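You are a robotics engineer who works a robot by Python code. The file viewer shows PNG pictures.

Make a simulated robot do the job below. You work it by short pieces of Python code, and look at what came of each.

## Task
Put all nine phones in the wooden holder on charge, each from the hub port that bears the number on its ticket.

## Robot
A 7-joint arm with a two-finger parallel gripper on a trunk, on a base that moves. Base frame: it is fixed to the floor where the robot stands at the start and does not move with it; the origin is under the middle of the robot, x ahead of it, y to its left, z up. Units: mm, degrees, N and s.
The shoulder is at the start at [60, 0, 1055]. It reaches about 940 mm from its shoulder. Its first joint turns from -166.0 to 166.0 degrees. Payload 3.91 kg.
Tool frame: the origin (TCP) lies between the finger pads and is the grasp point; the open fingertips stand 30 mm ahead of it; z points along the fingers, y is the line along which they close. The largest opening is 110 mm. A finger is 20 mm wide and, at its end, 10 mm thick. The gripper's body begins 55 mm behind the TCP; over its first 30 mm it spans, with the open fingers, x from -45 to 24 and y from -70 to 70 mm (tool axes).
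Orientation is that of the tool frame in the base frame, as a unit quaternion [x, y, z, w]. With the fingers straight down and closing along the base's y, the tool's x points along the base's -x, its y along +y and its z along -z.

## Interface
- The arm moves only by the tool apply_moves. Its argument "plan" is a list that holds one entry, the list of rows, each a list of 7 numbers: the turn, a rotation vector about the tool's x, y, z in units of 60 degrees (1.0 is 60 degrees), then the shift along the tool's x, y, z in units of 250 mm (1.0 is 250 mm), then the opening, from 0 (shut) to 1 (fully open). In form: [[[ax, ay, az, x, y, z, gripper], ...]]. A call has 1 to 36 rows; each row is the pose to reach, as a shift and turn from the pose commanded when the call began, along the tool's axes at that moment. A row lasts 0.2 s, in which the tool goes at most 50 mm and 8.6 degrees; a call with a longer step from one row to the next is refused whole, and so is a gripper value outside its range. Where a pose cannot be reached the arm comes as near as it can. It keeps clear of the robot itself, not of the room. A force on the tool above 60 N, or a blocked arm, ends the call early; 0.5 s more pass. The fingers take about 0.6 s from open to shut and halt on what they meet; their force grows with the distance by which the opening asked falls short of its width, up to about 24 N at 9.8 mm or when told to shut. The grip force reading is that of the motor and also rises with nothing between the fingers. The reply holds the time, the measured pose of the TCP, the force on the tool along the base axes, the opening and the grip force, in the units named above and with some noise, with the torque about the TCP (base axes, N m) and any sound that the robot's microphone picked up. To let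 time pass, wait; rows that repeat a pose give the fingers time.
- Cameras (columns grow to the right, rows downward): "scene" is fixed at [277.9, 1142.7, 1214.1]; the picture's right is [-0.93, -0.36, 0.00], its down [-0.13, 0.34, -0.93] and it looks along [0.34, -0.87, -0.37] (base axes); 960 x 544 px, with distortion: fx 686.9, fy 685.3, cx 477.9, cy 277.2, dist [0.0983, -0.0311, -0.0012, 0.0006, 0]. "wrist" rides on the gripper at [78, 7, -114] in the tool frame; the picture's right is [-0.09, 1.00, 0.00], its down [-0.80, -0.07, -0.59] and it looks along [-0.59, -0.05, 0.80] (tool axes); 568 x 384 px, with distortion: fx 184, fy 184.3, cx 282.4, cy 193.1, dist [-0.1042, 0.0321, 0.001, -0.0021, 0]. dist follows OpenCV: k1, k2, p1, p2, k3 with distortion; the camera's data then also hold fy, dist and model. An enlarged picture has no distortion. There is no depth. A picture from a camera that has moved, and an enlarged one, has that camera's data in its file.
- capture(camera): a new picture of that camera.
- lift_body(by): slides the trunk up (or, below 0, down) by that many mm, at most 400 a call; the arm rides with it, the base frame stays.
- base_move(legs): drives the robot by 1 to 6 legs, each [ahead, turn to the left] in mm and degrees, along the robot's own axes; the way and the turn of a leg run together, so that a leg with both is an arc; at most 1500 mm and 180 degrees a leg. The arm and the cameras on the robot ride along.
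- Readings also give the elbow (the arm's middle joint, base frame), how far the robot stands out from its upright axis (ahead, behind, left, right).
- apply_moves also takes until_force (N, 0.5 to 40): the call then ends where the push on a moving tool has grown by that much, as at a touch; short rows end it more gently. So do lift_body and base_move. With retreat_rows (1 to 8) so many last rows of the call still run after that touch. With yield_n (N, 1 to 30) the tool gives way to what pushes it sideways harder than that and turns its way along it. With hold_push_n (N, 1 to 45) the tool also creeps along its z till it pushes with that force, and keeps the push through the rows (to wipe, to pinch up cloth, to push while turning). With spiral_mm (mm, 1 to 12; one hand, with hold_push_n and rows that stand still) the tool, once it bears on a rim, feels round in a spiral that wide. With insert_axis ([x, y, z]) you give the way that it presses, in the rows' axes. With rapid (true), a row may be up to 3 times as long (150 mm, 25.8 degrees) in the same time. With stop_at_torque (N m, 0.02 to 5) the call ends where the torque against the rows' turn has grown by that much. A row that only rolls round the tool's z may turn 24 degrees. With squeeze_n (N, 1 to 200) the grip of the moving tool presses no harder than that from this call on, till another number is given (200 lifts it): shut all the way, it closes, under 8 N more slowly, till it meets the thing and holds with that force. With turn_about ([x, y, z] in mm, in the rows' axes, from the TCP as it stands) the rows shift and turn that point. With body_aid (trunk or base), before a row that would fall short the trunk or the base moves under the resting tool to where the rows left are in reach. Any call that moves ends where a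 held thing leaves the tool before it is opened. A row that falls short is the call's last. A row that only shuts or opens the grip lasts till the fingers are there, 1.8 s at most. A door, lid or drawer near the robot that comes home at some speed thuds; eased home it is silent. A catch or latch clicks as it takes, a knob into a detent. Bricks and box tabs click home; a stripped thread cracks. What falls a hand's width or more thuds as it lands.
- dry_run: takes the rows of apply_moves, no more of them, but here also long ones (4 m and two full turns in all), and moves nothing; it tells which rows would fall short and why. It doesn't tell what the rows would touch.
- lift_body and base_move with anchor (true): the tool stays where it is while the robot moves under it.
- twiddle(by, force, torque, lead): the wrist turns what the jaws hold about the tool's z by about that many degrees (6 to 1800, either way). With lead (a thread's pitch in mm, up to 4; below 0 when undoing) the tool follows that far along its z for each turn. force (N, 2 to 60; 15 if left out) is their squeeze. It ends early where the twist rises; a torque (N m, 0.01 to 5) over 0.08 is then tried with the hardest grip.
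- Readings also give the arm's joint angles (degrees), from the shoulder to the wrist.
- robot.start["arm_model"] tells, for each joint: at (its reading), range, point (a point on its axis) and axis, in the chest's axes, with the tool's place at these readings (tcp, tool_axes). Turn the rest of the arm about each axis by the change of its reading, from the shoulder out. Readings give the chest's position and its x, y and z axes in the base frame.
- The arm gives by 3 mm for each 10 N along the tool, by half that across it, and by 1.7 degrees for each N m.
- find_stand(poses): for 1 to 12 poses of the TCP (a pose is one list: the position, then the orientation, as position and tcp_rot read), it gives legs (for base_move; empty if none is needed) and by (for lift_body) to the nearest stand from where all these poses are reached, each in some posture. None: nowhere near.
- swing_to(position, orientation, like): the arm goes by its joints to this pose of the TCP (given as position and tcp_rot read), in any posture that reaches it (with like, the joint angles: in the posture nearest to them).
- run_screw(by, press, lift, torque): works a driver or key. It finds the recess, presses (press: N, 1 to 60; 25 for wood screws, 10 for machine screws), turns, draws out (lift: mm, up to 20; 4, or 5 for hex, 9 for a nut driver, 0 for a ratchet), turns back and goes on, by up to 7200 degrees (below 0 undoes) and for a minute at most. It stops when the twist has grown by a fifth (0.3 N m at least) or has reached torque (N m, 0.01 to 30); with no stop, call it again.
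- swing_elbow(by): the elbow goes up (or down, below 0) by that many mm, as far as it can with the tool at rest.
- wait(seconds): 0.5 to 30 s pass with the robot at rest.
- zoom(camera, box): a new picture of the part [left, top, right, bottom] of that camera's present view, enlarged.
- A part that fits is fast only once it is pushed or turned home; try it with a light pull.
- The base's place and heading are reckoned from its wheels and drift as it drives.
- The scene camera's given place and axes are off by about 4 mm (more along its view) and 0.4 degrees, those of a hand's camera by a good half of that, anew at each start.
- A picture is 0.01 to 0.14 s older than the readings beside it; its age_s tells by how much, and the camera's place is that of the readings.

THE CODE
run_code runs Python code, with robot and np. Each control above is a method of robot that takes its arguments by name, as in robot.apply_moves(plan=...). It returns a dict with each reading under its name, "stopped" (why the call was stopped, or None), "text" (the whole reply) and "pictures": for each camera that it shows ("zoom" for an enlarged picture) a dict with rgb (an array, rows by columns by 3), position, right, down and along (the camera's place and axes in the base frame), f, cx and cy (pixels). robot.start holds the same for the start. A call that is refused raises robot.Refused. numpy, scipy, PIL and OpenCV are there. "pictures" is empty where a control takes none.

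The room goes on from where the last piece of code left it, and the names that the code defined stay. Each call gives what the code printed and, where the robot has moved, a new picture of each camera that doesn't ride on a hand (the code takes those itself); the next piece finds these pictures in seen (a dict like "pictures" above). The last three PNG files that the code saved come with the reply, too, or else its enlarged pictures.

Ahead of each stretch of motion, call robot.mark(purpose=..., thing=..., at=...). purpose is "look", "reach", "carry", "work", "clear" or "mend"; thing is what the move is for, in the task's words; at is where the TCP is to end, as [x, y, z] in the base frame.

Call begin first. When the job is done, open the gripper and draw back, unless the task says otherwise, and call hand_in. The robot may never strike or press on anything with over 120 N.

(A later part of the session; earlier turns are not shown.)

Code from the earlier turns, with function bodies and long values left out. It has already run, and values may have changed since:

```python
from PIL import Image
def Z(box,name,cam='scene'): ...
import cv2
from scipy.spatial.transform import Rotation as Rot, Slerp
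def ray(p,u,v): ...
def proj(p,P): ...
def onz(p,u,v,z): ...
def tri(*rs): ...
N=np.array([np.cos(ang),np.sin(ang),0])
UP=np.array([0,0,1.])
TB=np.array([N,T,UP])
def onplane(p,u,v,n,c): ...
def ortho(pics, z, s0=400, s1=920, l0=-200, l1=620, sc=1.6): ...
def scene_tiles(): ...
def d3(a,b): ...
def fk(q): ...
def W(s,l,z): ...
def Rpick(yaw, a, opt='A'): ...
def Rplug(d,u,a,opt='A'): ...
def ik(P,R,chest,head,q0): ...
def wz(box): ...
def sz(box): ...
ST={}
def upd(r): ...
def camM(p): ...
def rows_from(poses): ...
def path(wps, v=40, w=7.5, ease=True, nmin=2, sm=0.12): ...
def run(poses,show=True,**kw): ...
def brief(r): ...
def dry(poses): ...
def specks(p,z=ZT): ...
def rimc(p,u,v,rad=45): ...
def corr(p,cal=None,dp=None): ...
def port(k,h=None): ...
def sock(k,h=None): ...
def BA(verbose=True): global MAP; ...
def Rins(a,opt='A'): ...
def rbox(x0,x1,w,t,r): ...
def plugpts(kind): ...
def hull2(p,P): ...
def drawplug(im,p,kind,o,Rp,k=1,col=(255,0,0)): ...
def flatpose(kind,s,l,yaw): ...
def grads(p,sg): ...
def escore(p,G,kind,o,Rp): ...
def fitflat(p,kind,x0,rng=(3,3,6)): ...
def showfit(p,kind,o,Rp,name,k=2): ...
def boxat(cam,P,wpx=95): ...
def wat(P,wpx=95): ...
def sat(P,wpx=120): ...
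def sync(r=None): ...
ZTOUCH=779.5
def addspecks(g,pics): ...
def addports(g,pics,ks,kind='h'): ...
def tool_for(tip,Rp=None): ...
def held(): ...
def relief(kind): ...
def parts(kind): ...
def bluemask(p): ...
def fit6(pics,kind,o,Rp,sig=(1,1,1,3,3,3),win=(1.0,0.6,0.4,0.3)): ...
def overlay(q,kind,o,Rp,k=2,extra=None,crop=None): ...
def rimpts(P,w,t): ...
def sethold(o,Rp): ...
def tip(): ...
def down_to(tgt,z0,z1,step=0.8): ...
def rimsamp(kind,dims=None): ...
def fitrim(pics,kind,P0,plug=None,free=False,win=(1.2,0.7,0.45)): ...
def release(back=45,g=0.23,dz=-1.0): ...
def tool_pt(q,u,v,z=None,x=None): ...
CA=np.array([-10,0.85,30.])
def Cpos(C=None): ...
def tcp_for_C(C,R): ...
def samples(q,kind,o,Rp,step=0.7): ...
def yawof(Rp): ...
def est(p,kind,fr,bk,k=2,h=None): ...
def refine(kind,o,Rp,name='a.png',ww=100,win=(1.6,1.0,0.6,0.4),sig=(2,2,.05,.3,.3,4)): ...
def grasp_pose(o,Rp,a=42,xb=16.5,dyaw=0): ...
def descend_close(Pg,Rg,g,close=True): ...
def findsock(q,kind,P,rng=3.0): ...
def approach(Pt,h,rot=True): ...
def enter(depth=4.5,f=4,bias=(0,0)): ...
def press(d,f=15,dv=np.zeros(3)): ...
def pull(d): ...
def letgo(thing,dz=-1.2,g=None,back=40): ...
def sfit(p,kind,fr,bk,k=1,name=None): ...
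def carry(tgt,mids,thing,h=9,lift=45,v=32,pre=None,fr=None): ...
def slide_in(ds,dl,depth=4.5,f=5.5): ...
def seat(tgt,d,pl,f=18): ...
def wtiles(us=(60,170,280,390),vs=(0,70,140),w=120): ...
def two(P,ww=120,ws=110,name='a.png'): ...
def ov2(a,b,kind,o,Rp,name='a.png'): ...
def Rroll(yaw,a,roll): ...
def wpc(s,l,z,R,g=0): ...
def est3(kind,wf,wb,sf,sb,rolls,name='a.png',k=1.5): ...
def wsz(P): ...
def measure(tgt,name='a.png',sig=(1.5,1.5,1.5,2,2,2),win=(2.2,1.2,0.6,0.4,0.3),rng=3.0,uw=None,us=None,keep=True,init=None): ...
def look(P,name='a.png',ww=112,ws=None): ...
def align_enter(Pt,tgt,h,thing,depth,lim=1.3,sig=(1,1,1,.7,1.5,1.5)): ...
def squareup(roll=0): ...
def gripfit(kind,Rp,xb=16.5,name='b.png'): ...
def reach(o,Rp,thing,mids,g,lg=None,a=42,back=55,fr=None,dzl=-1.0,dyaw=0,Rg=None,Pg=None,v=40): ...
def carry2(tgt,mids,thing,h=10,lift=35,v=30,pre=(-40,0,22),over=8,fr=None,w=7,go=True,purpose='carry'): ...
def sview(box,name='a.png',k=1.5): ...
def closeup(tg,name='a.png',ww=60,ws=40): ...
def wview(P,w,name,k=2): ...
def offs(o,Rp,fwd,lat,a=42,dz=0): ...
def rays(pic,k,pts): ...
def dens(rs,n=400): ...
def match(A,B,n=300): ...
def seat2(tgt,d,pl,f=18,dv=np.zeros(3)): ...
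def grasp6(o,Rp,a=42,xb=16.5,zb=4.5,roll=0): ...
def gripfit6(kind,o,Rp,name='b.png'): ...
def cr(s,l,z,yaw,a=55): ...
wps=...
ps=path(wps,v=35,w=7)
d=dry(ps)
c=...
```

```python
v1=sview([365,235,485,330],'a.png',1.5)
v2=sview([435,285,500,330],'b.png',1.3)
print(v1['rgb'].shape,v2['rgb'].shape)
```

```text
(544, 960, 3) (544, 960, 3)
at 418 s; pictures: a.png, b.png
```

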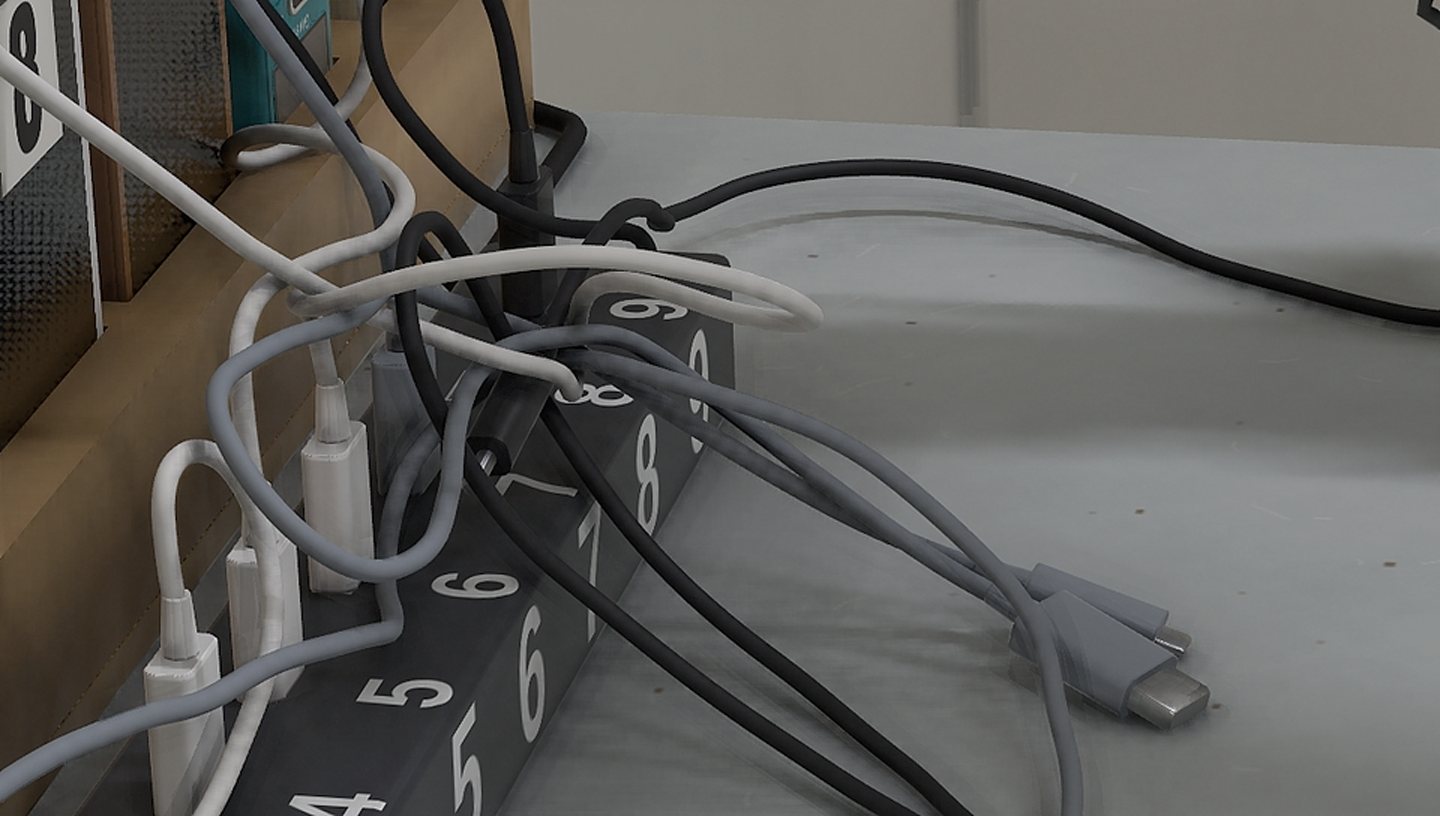

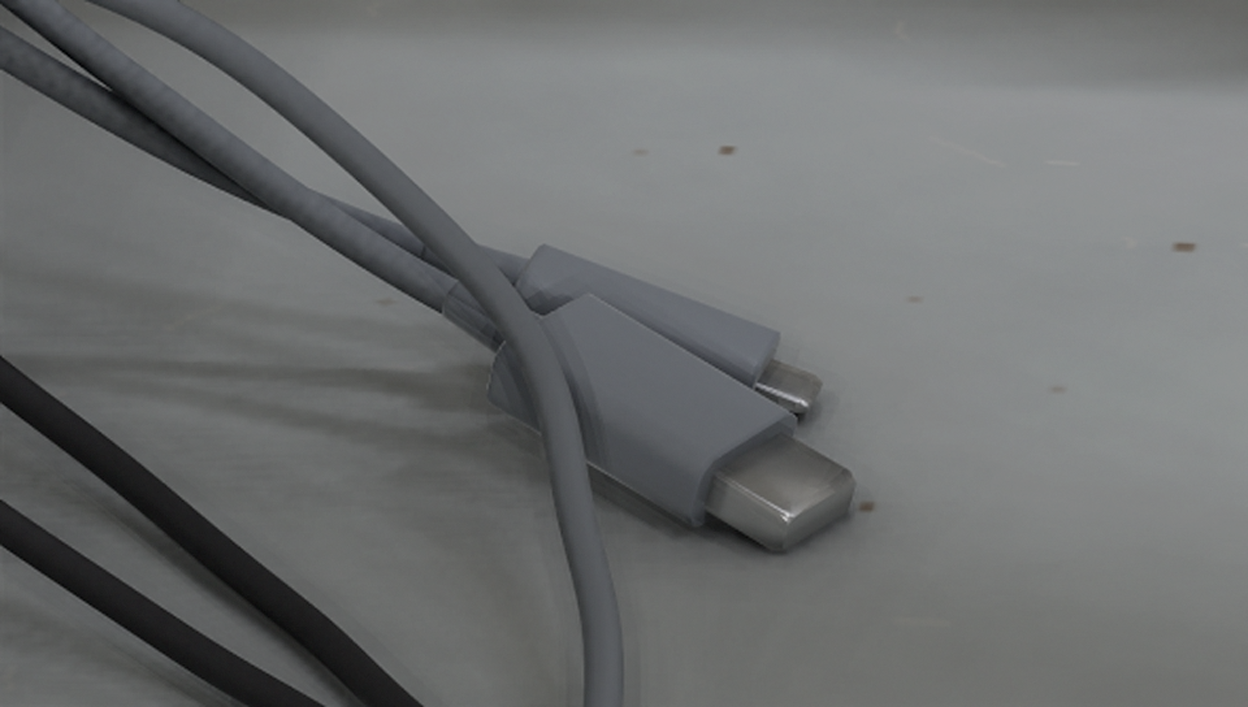

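```python
v2=sview([435,285,500,330],'b.png',1.3)
q=corr(v2)
for nm,u,z in [('G3a tip',(820,515),783.5),('G3a rear',(540,340),790),('G3s tip',(808,395),783),('G3s rear',(530,275),790)]:
    print(nm,TB@onz(q,u[0]/1.3,u[1]/1.3,z))
```

```text
G3a tip [661.32 133.15 783.5 ]
G3a rear [691.41 111.3  790.  ]
G3s tip [666.31 105.41 783.  ]
G3s rear [694.84  96.26 790.  ]
at 418 s; pictures: b.png
```

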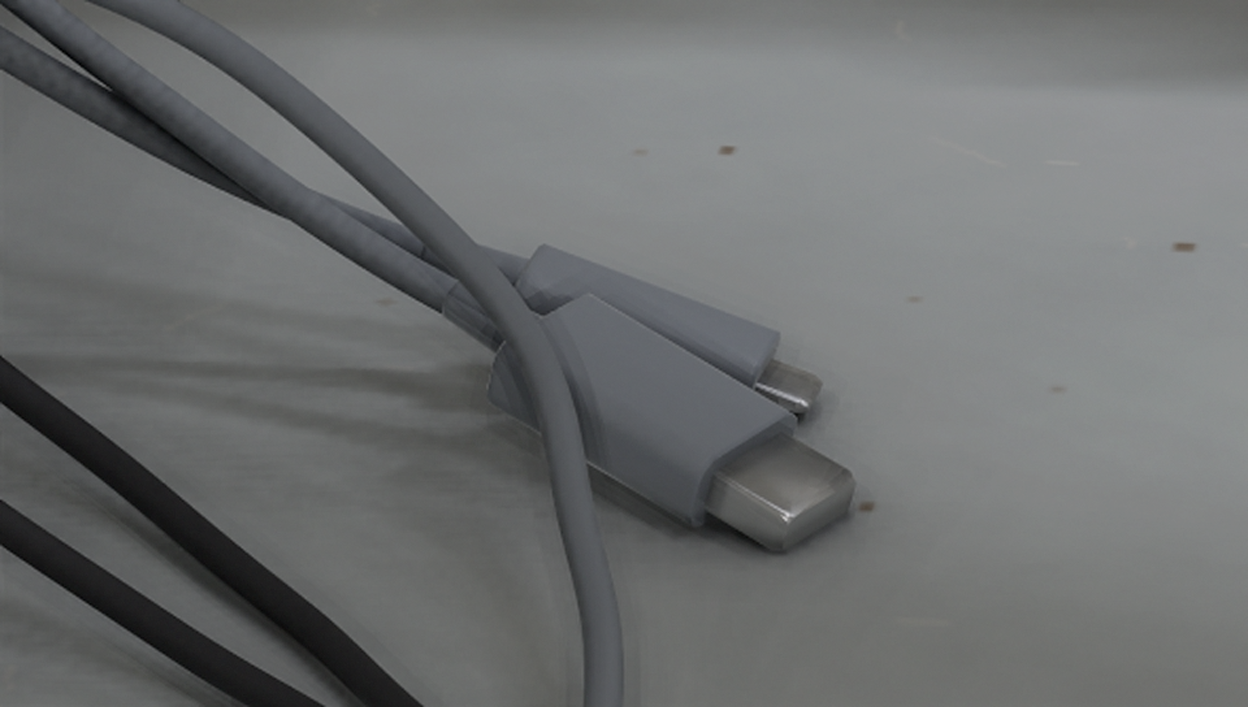

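```python
am=robot.start['arm_model']; print(am)
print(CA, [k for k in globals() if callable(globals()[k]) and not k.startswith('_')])
```

```text
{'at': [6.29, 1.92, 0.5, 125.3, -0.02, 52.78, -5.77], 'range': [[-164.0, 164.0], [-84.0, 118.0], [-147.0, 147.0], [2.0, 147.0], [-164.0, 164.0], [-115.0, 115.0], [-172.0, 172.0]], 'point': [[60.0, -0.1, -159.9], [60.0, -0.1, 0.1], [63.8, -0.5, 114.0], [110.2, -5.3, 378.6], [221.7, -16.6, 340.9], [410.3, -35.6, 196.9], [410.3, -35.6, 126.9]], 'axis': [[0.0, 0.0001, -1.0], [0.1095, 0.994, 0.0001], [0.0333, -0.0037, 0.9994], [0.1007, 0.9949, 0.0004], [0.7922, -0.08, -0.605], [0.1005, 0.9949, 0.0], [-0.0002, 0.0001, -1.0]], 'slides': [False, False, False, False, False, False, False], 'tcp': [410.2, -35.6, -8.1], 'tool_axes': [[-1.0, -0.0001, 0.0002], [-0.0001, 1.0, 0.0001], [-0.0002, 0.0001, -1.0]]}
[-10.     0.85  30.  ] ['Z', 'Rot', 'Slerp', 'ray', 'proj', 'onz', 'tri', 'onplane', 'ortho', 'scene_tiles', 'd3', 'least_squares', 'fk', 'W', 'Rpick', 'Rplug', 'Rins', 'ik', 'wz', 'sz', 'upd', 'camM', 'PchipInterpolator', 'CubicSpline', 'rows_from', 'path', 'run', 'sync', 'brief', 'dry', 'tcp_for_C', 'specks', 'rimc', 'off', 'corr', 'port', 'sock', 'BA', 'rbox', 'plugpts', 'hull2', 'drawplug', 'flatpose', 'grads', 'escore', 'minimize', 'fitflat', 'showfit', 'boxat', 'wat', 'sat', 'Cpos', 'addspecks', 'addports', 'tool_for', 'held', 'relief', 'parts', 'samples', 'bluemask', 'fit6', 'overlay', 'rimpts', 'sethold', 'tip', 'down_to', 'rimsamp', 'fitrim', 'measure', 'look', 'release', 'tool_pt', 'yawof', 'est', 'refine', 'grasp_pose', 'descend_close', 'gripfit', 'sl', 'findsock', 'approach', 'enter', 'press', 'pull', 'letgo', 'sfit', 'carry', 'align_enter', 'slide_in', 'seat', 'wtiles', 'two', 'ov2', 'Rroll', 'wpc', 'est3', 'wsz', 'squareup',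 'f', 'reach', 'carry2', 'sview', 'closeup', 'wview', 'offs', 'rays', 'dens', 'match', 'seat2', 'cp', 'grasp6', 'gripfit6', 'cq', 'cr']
at 418 s; pictures: none, as the robot has not moved
```

```python
o,Rp=flatpose('A',668.5,128,147)
Pg,Rg=grasp_pose(o,Rp,62)
p0,R0_=ST['p'].copy(),ST['R'].copy()
sl_=Slerp([0,1],Rot.from_matrix([R0_,Rg]))
g0=(16+8)/110
def mk(): return path([(p0-30*R0_[:,2]+18*UP,R0_,g0),(W(625,20,875),sl_(.55).as_matrix(),.25),(Pg+60*UP-6*N,Rg,.25),(Pg+40*UP,Rg,.25)],v=40)
d=dry(mk())
if d['text'].startswith('every'):
    letgo('black cable USB plug',dz=-3.3,back=30)
    robot.mark(purpose='reach',thing='grey cable USB plug (for hub port 8)',at=Pg.tolist())
    r=run(mk())
    c=robot.capture(camera='wrist'); Image.fromarray(cv2.resize(c['pictures']['wrist']['rgb'],None,fx=2,fy=2)).save('c.png')
    a,b=two(W(680,115,786),110,110)
```

```text
every row is in reach
stop: None | tcp [687.96 115.88 851.82] | F [-0.66  0.26  0.  ] | gw 27.4 0.2 | q [14. 55.  2. 78.  8. 74. 16.] | t 421.2
   > joints allow a turn about the tool's z of: [180.0, -230.0]
at 421 s; pictures: scene, c.png, a.png
```

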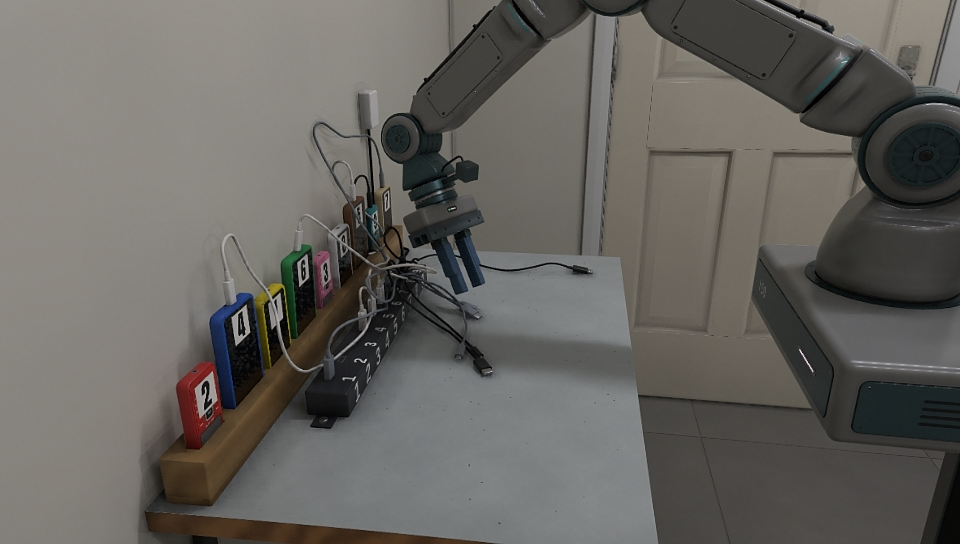

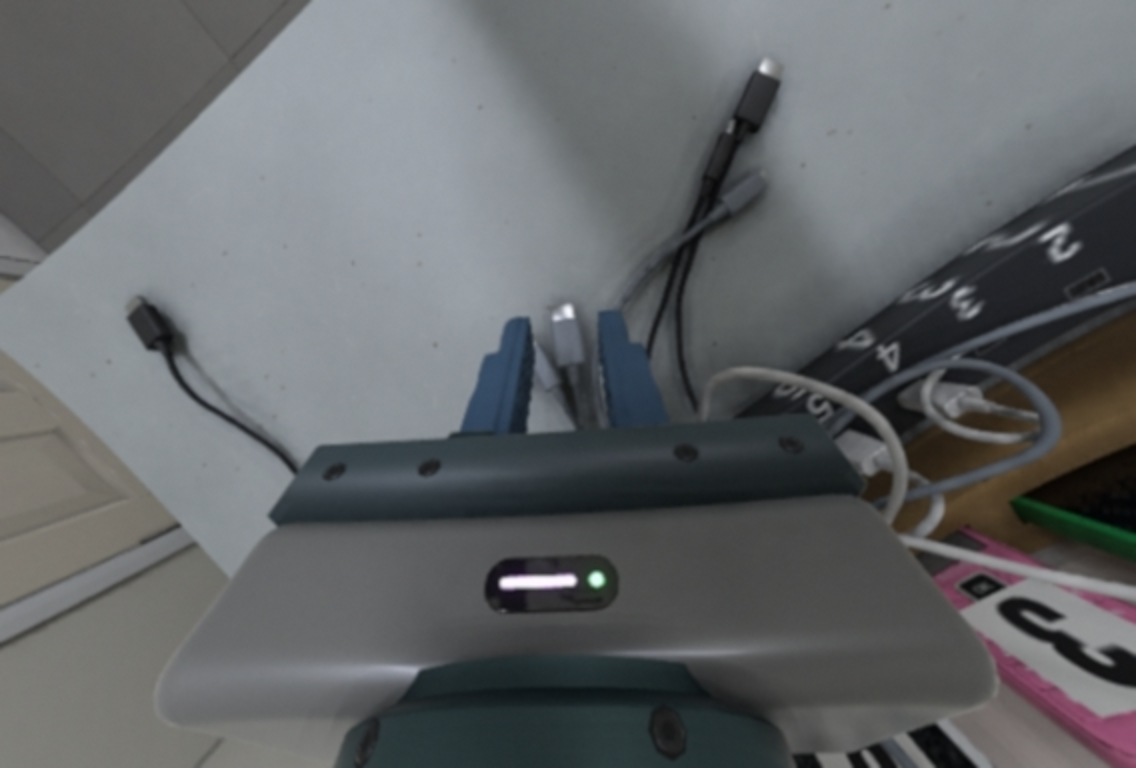

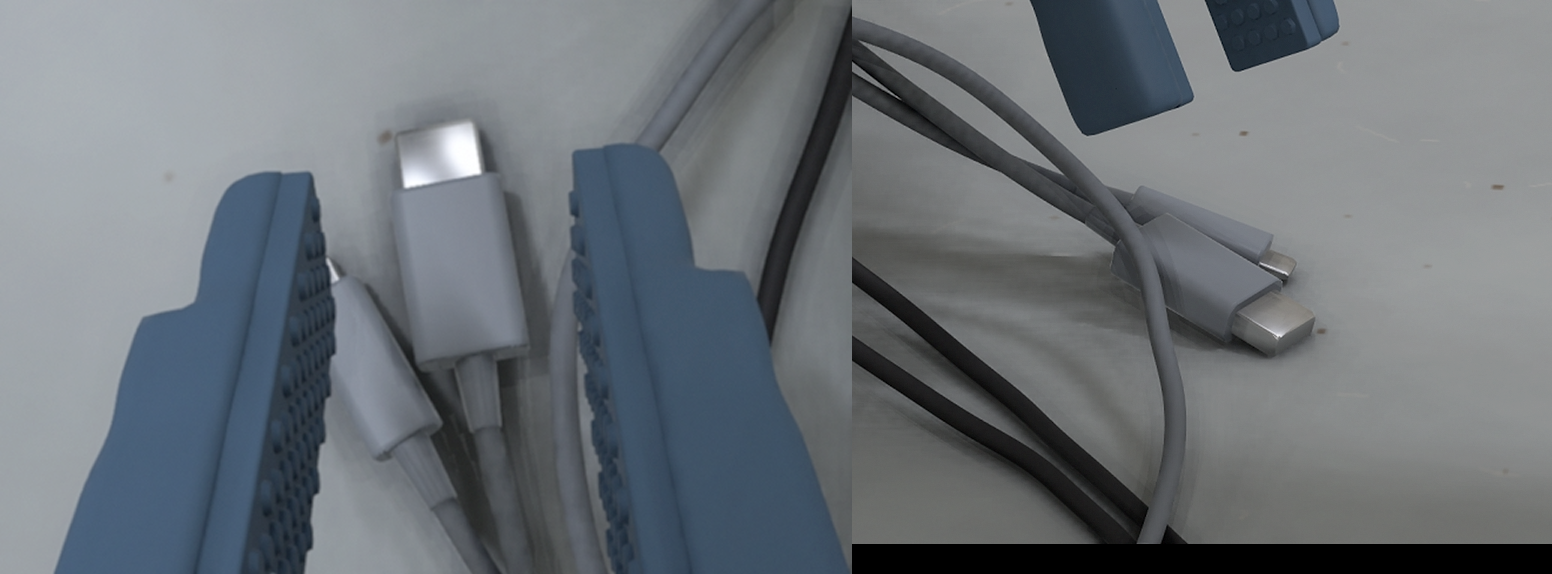

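```python
oA,RA=est3('A',(436,124),(487,428),(1296,337),(1091,217),(0,15,-15),'a.png')
oS,RS=est3('G',(325,250),(444,503),(1290,269),(1080,183),(0,40,-40,70),'b.png')
a,b,w_=ST['two']
A_=rays(a,1.5,[(765,0),(700,75),(650,140),(590,235),(563,320),(562,420),(575,510),(590,570)])
B_=rays(b,1,[(x-w_+130,y) for x,y in [(1160,535),(1175,450),(1172,380),(1160,310),(1140,235),(1100,185),(1030,125),(950,65),(870,28)]])
X,Ln,dd=match(A_,B_); print(np.round(X),Ln,dd)
```

```text
0 [-0.99  0.39 -0.31 -3.4   1.63  0.48] [165, 163]
15 [ -0.91   0.18  -0.86 -12.57   1.97  -0.03] [163, 157]
-15 [-1.    0.45 -0.2  11.48  1.56  0.65] [166, 163]
len 44.88653001418646 shift [0.39 0.06 0.01] o [670.04 125.78 784.12] yaw 153.4616765577524 pitch -16.412202190501393 roll -3.4078072862183513
0 [ -0.72   1.79  -0.68 -14.87   0.25   2.73] [89, 90]
40 [-0.27  0.33 -1.37 23.22  0.3   1.7 ] [100, 55]
-40 [-0.44  1.56  0.57 -5.58 -1.93  1.11] [92, 102]
70 [-0.48 -0.26 -1.44 -2.57  2.01 -0.12] [101, 45]
len 41.03454616196527 shift [1.   0.14 0.05] o [671.62 104.11 784.54] yaw 171.93063986010384 pitch -15.245721949656499 roll -44.99376449509897
[[676. 181. 770.]
 [676. 177. 785.]
 [677. 171. 797.]
 [681. 156. 799.]
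 [685. 143. 802.]
 [692. 130. 805.]
 [703. 121. 810.]
 [715. 114. 816.]] 115.688542901621 [ 0.09  3.87 19.08]
at 421 s; pictures: a.png, b.png
```

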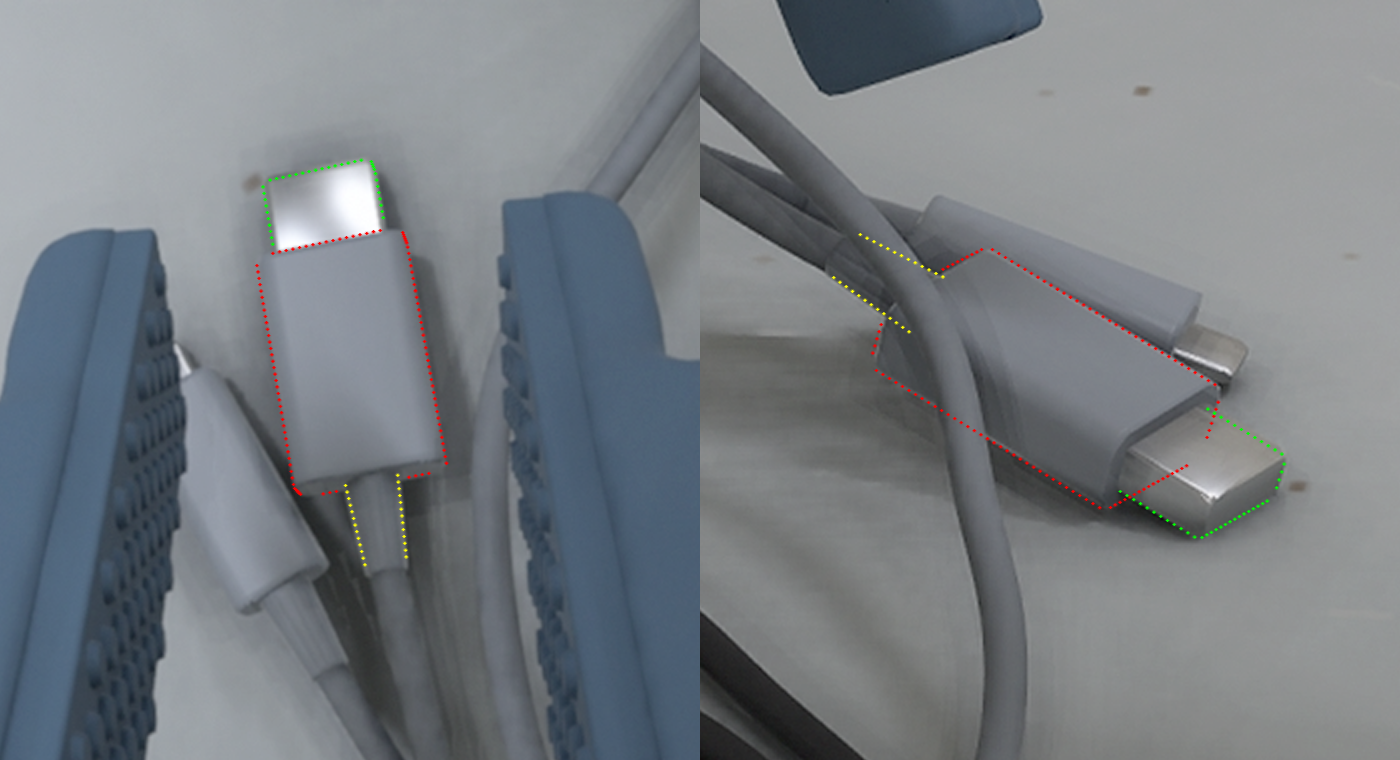

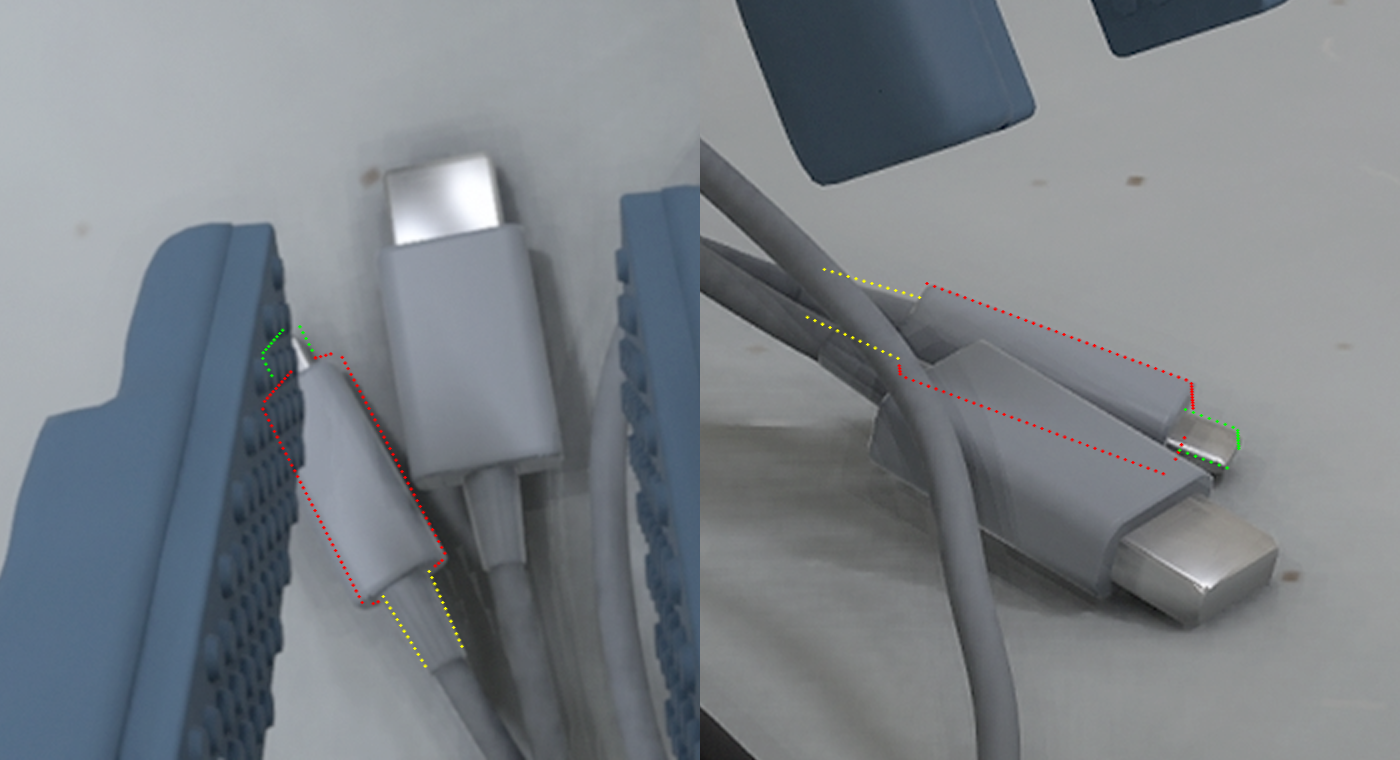

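```python
Pg,Rg,R1=grasp6(oA,RA,a=44,xb=16.0,zb=5.0)
dh=RA[:,0]*[1,1,0]; dh/=np.linalg.norm(dh); eh=np.cross(UP,dh)
g=0.2
ps=path([(Pg+24*dh+20*UP,Rg,g),(Pg+24*dh+3*UP,Rg,g),(Pg+14*dh-0.7*eh,Rg,g),(Pg-0.7*eh,Rg,g)],v=11,w=4)
print(len(ps)); robot.mark(purpose='reach',thing='grey cable USB plug (for hub port 8)',at=Pg.tolist())
r=run(ps,until_force=3); print(TB@Cpos(),TB@(ST['p']-Pg))
a,b=two(W(680,118,788),110,110)
```

```text
8
stop: stopped in row 8: the force on the tool changed by as much as was asked; the commanded pose now lies on the row's line, as far along as the tool got | tcp [686.8  116.87 813.67] | F [-0.58 -0.28 -0.2 ] | gw 21.6 0.1 | q [13. 60.  2. 75.  6. 74. 12.] | t 424.4
   > joints allow a turn about the tool's z of: [190.0, -220.0]
   > stopped in row 8: the force on the tool changed by as much as was asked; the commanded pose now lies on the row's line, as far along as the tool got
[681.78 120.45 782.64] [-3.33  2.07 -1.2 ]
at 424 s; pictures: scene, a.png
```

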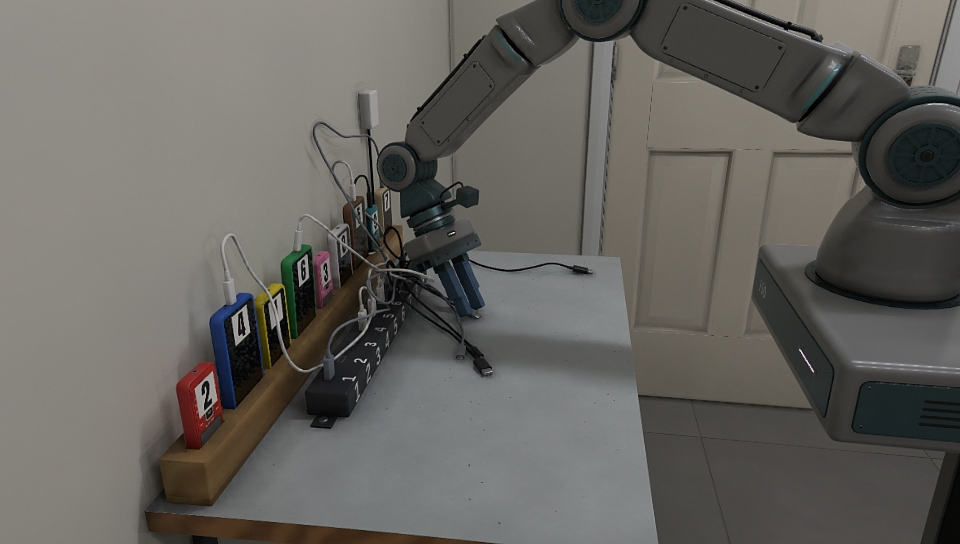

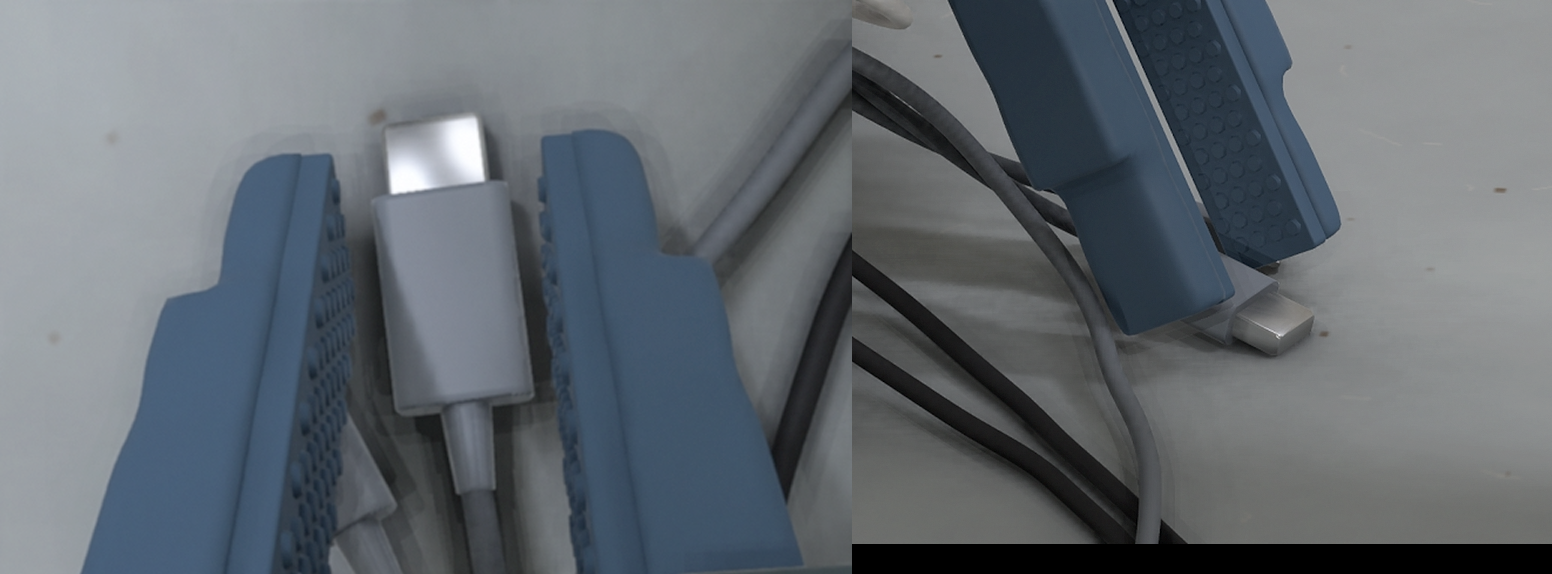

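```python
p0=ST['p'].copy(); Pg2=Pg+0.6*UP-0.3*eh
r=run([(p0+(Pg2-p0)*t+0.6*np.sin(np.pi*t)*UP,Rg,g) for t in (.35,.7,1,1)],until_force=5); print(TB@(ST['p']-Pg))
if np.linalg.norm(ST['p']-Pg2)<1.6:
    r=run([(ST['p'],ST['R'],0)]*2)
    gripfit6('A',oA,RA,'b.png'); o_,R_=held(); print(TB@o_, 'xb',(o_-Cpos())@R_[:,0], 'zb',(o_-Cpos())@R_[:,2])
v1=sview([365,235,505,345],'a.png',1.5)
```

```text
stop: None | tcp [690.89 114.77 816.66] | F [-0.97  1.56  1.4 ] | gw 21.4 0.0 | q [13. 60.  2. 74.  5. 74. 11.] | t 425.4
   > joints allow a turn about the tool's z of: [190.0, -220.0]
[ 0.76 -0.03  1.8 ]
stop: None | tcp [689.48 115.09 815.96] | F [0.38 0.32 2.3 ] | gw 14.9 23.9 | q [13. 61.  2. 74.  5. 75. 11.] | t 426.2
   > mean force: [-0.74, 0.03, 2.63]
   > joints allow a turn about the tool's z of: [190.0, -220.0]
grip corr [-1.55  0.76 -0.    0.01  0.    1.81] [103]
[ 2.35  0.25 37.55] [ 0.69 -0.03  0.72]
[671.05 124.43 784.51] xb 14.008861679770447 zb 3.6964550431402565
at 426 s; pictures: scene, b.png, a.png
```

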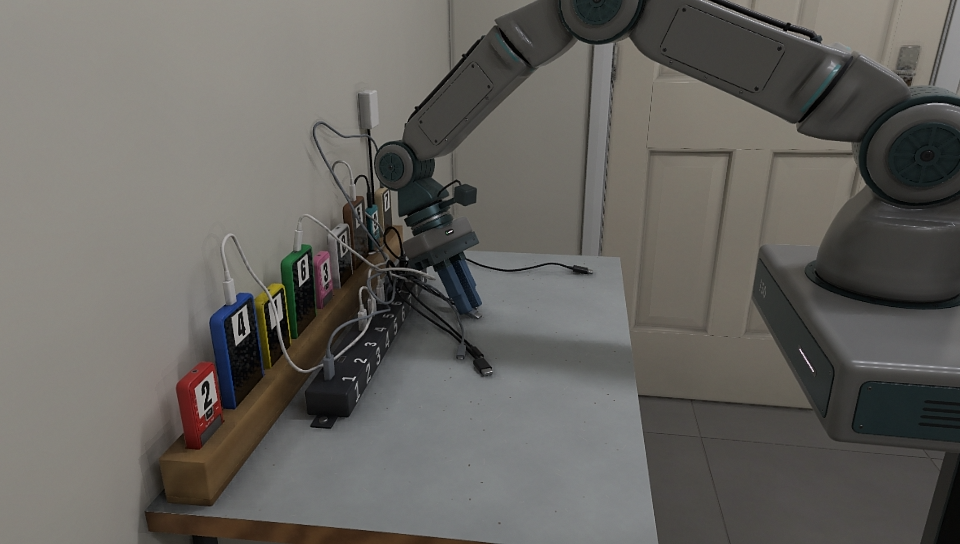

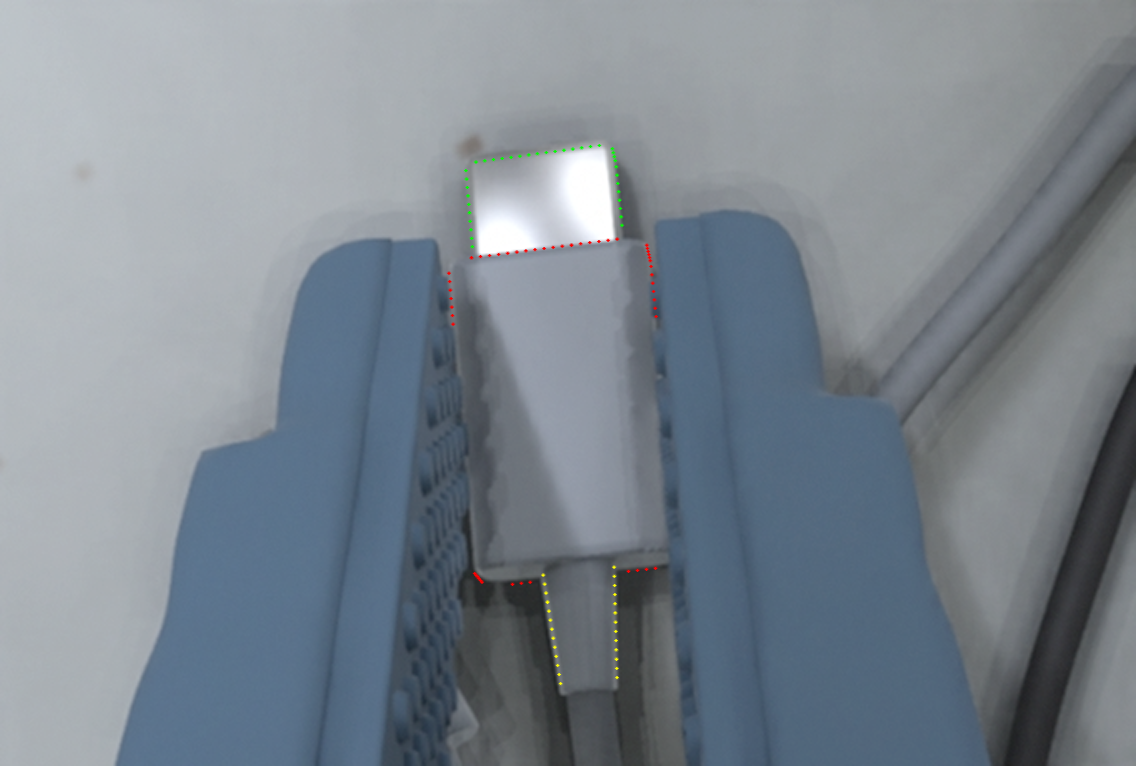

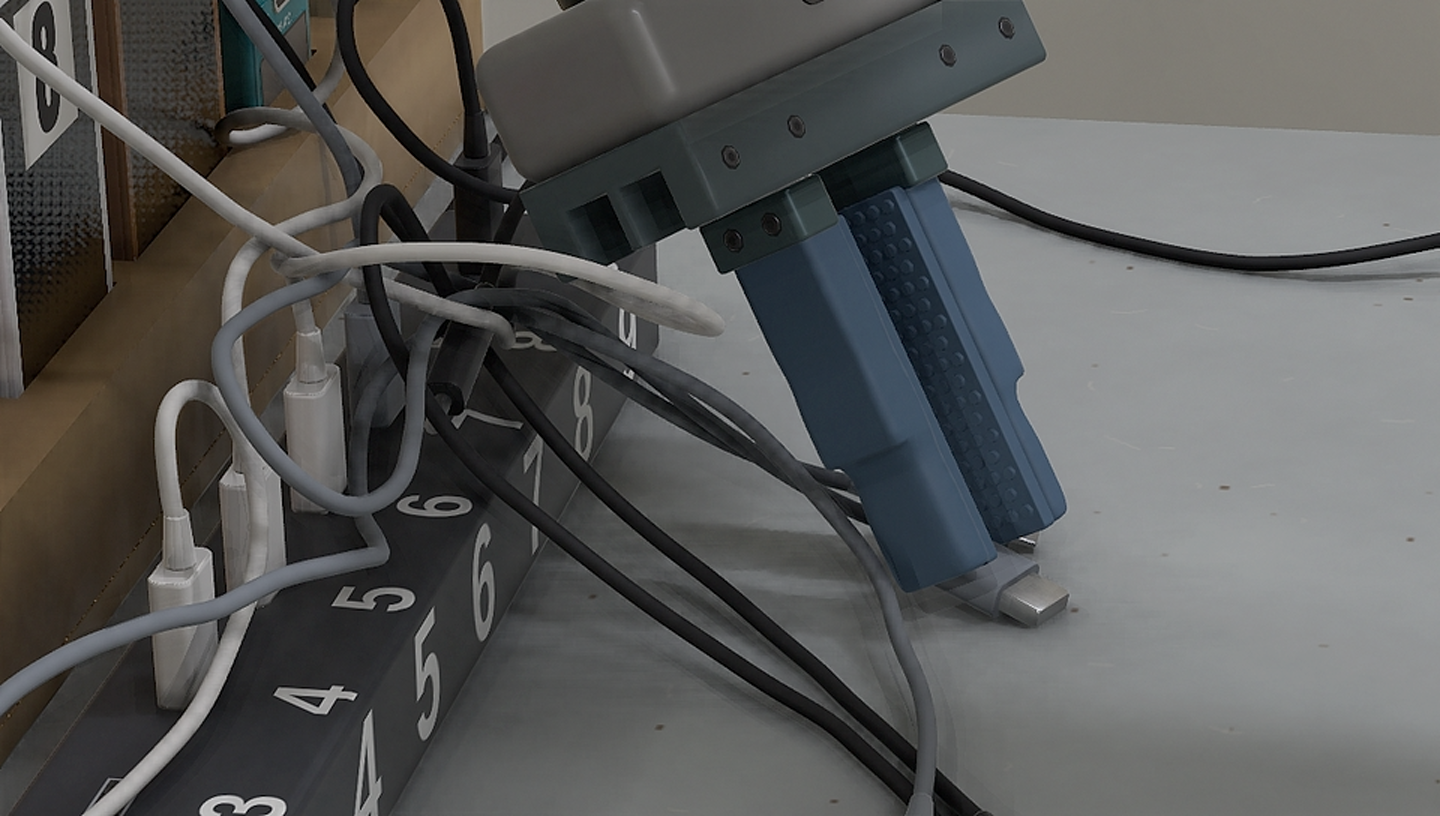

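```python
R0_=ST['R'].copy(); Cw=lambda s,l,z,R=None: (tcp_for_C(W(s,l,z),R0_ if R is None else R),R0_ if R is None else R,0)
robot.mark(purpose='carry',thing='grey cable USB plug (draw out slack, then to hub port 8)',at=tool_for(port(8))[0].tolist())
r=run(path([Cw(679,122,796),Cw(668,129,802)],v=10,ease=False))
r=run(path([Cw(640,149,806),Cw(580,192,810)],v=20),until_force=2.0); print(TB@Cpos())
v1=sview([330,200,530,385],'a.png',1.6)
```

```text
stop: None | tcp [673.52 124.07 832.78] | F [ 0.17 -0.14  0.4 ] | gw 14.9 24.2 | q [13. 56.  2. 80.  6. 73. 12.] | t 427.2
   > joints allow a turn about the tool's z of: [190.0, -230.0]
stop: None | tcp [586.06 189.66 842.47] | F [-0.42  0.41 -0.6 ] | gw 14.9 24.8 | q [ 10.  45.   4. 104.   8.  60.  14.] | t 432.0
   > joints allow a turn about the tool's z of: [210.0, -250.0]
[580.96 193.15 811.45]
at 432 s; pictures: scene, a.png
```

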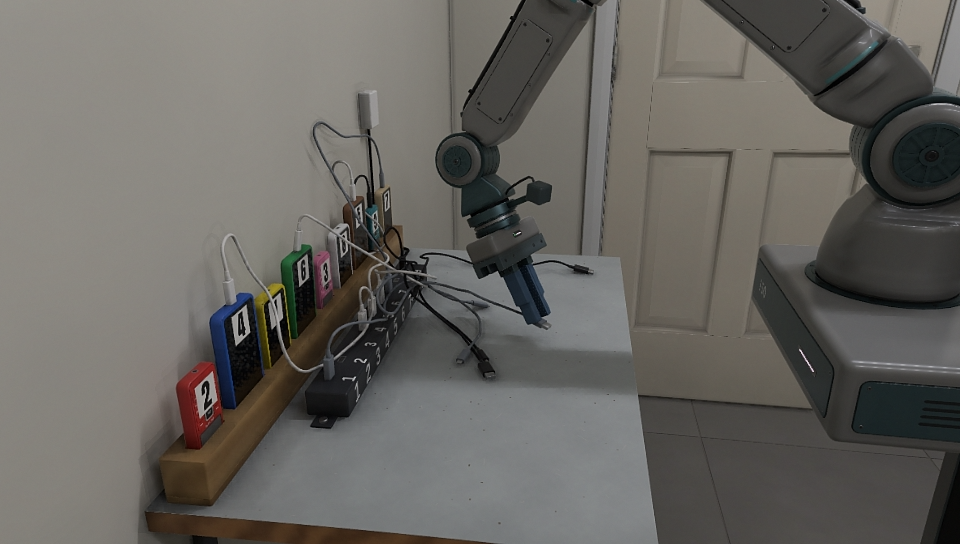

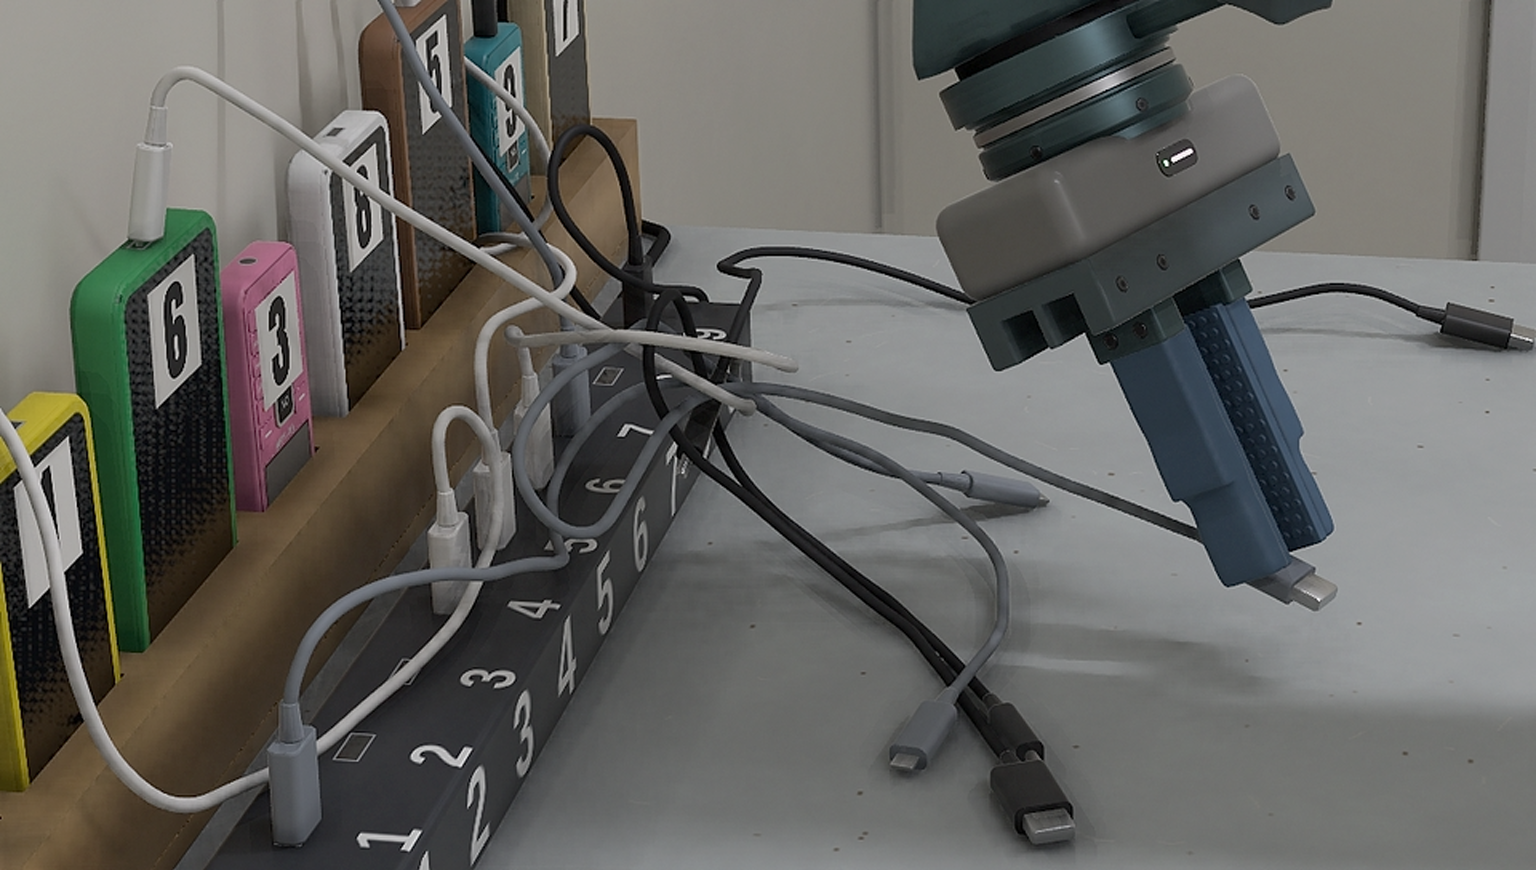

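```python
v1=sview([360,240,460,325],'a.png',1.6)
r=robot.wait(seconds=0.5); print(r['text'][:300])
```

```text
time_s: 432.8
position: [527.5, 317.0, 842.8]
tcp_rot: [0.11, 0.961, 0.03, -0.253]
contact_force: [-0.1, -0.3, 0.1]
mean force: [0.41, 0.12, -0.27]
wrist_torque: [0.0, 0.02, 0.01]
grip_width: 14.9
gripper_force: 24.6
joint angles: [9.5, 45.1, 3.9, 103.7, 8.0, 59.6, 14.0]
elbow: [412.5, 254.4, 1300.1
at 433 s; pictures: scene, a.png
```

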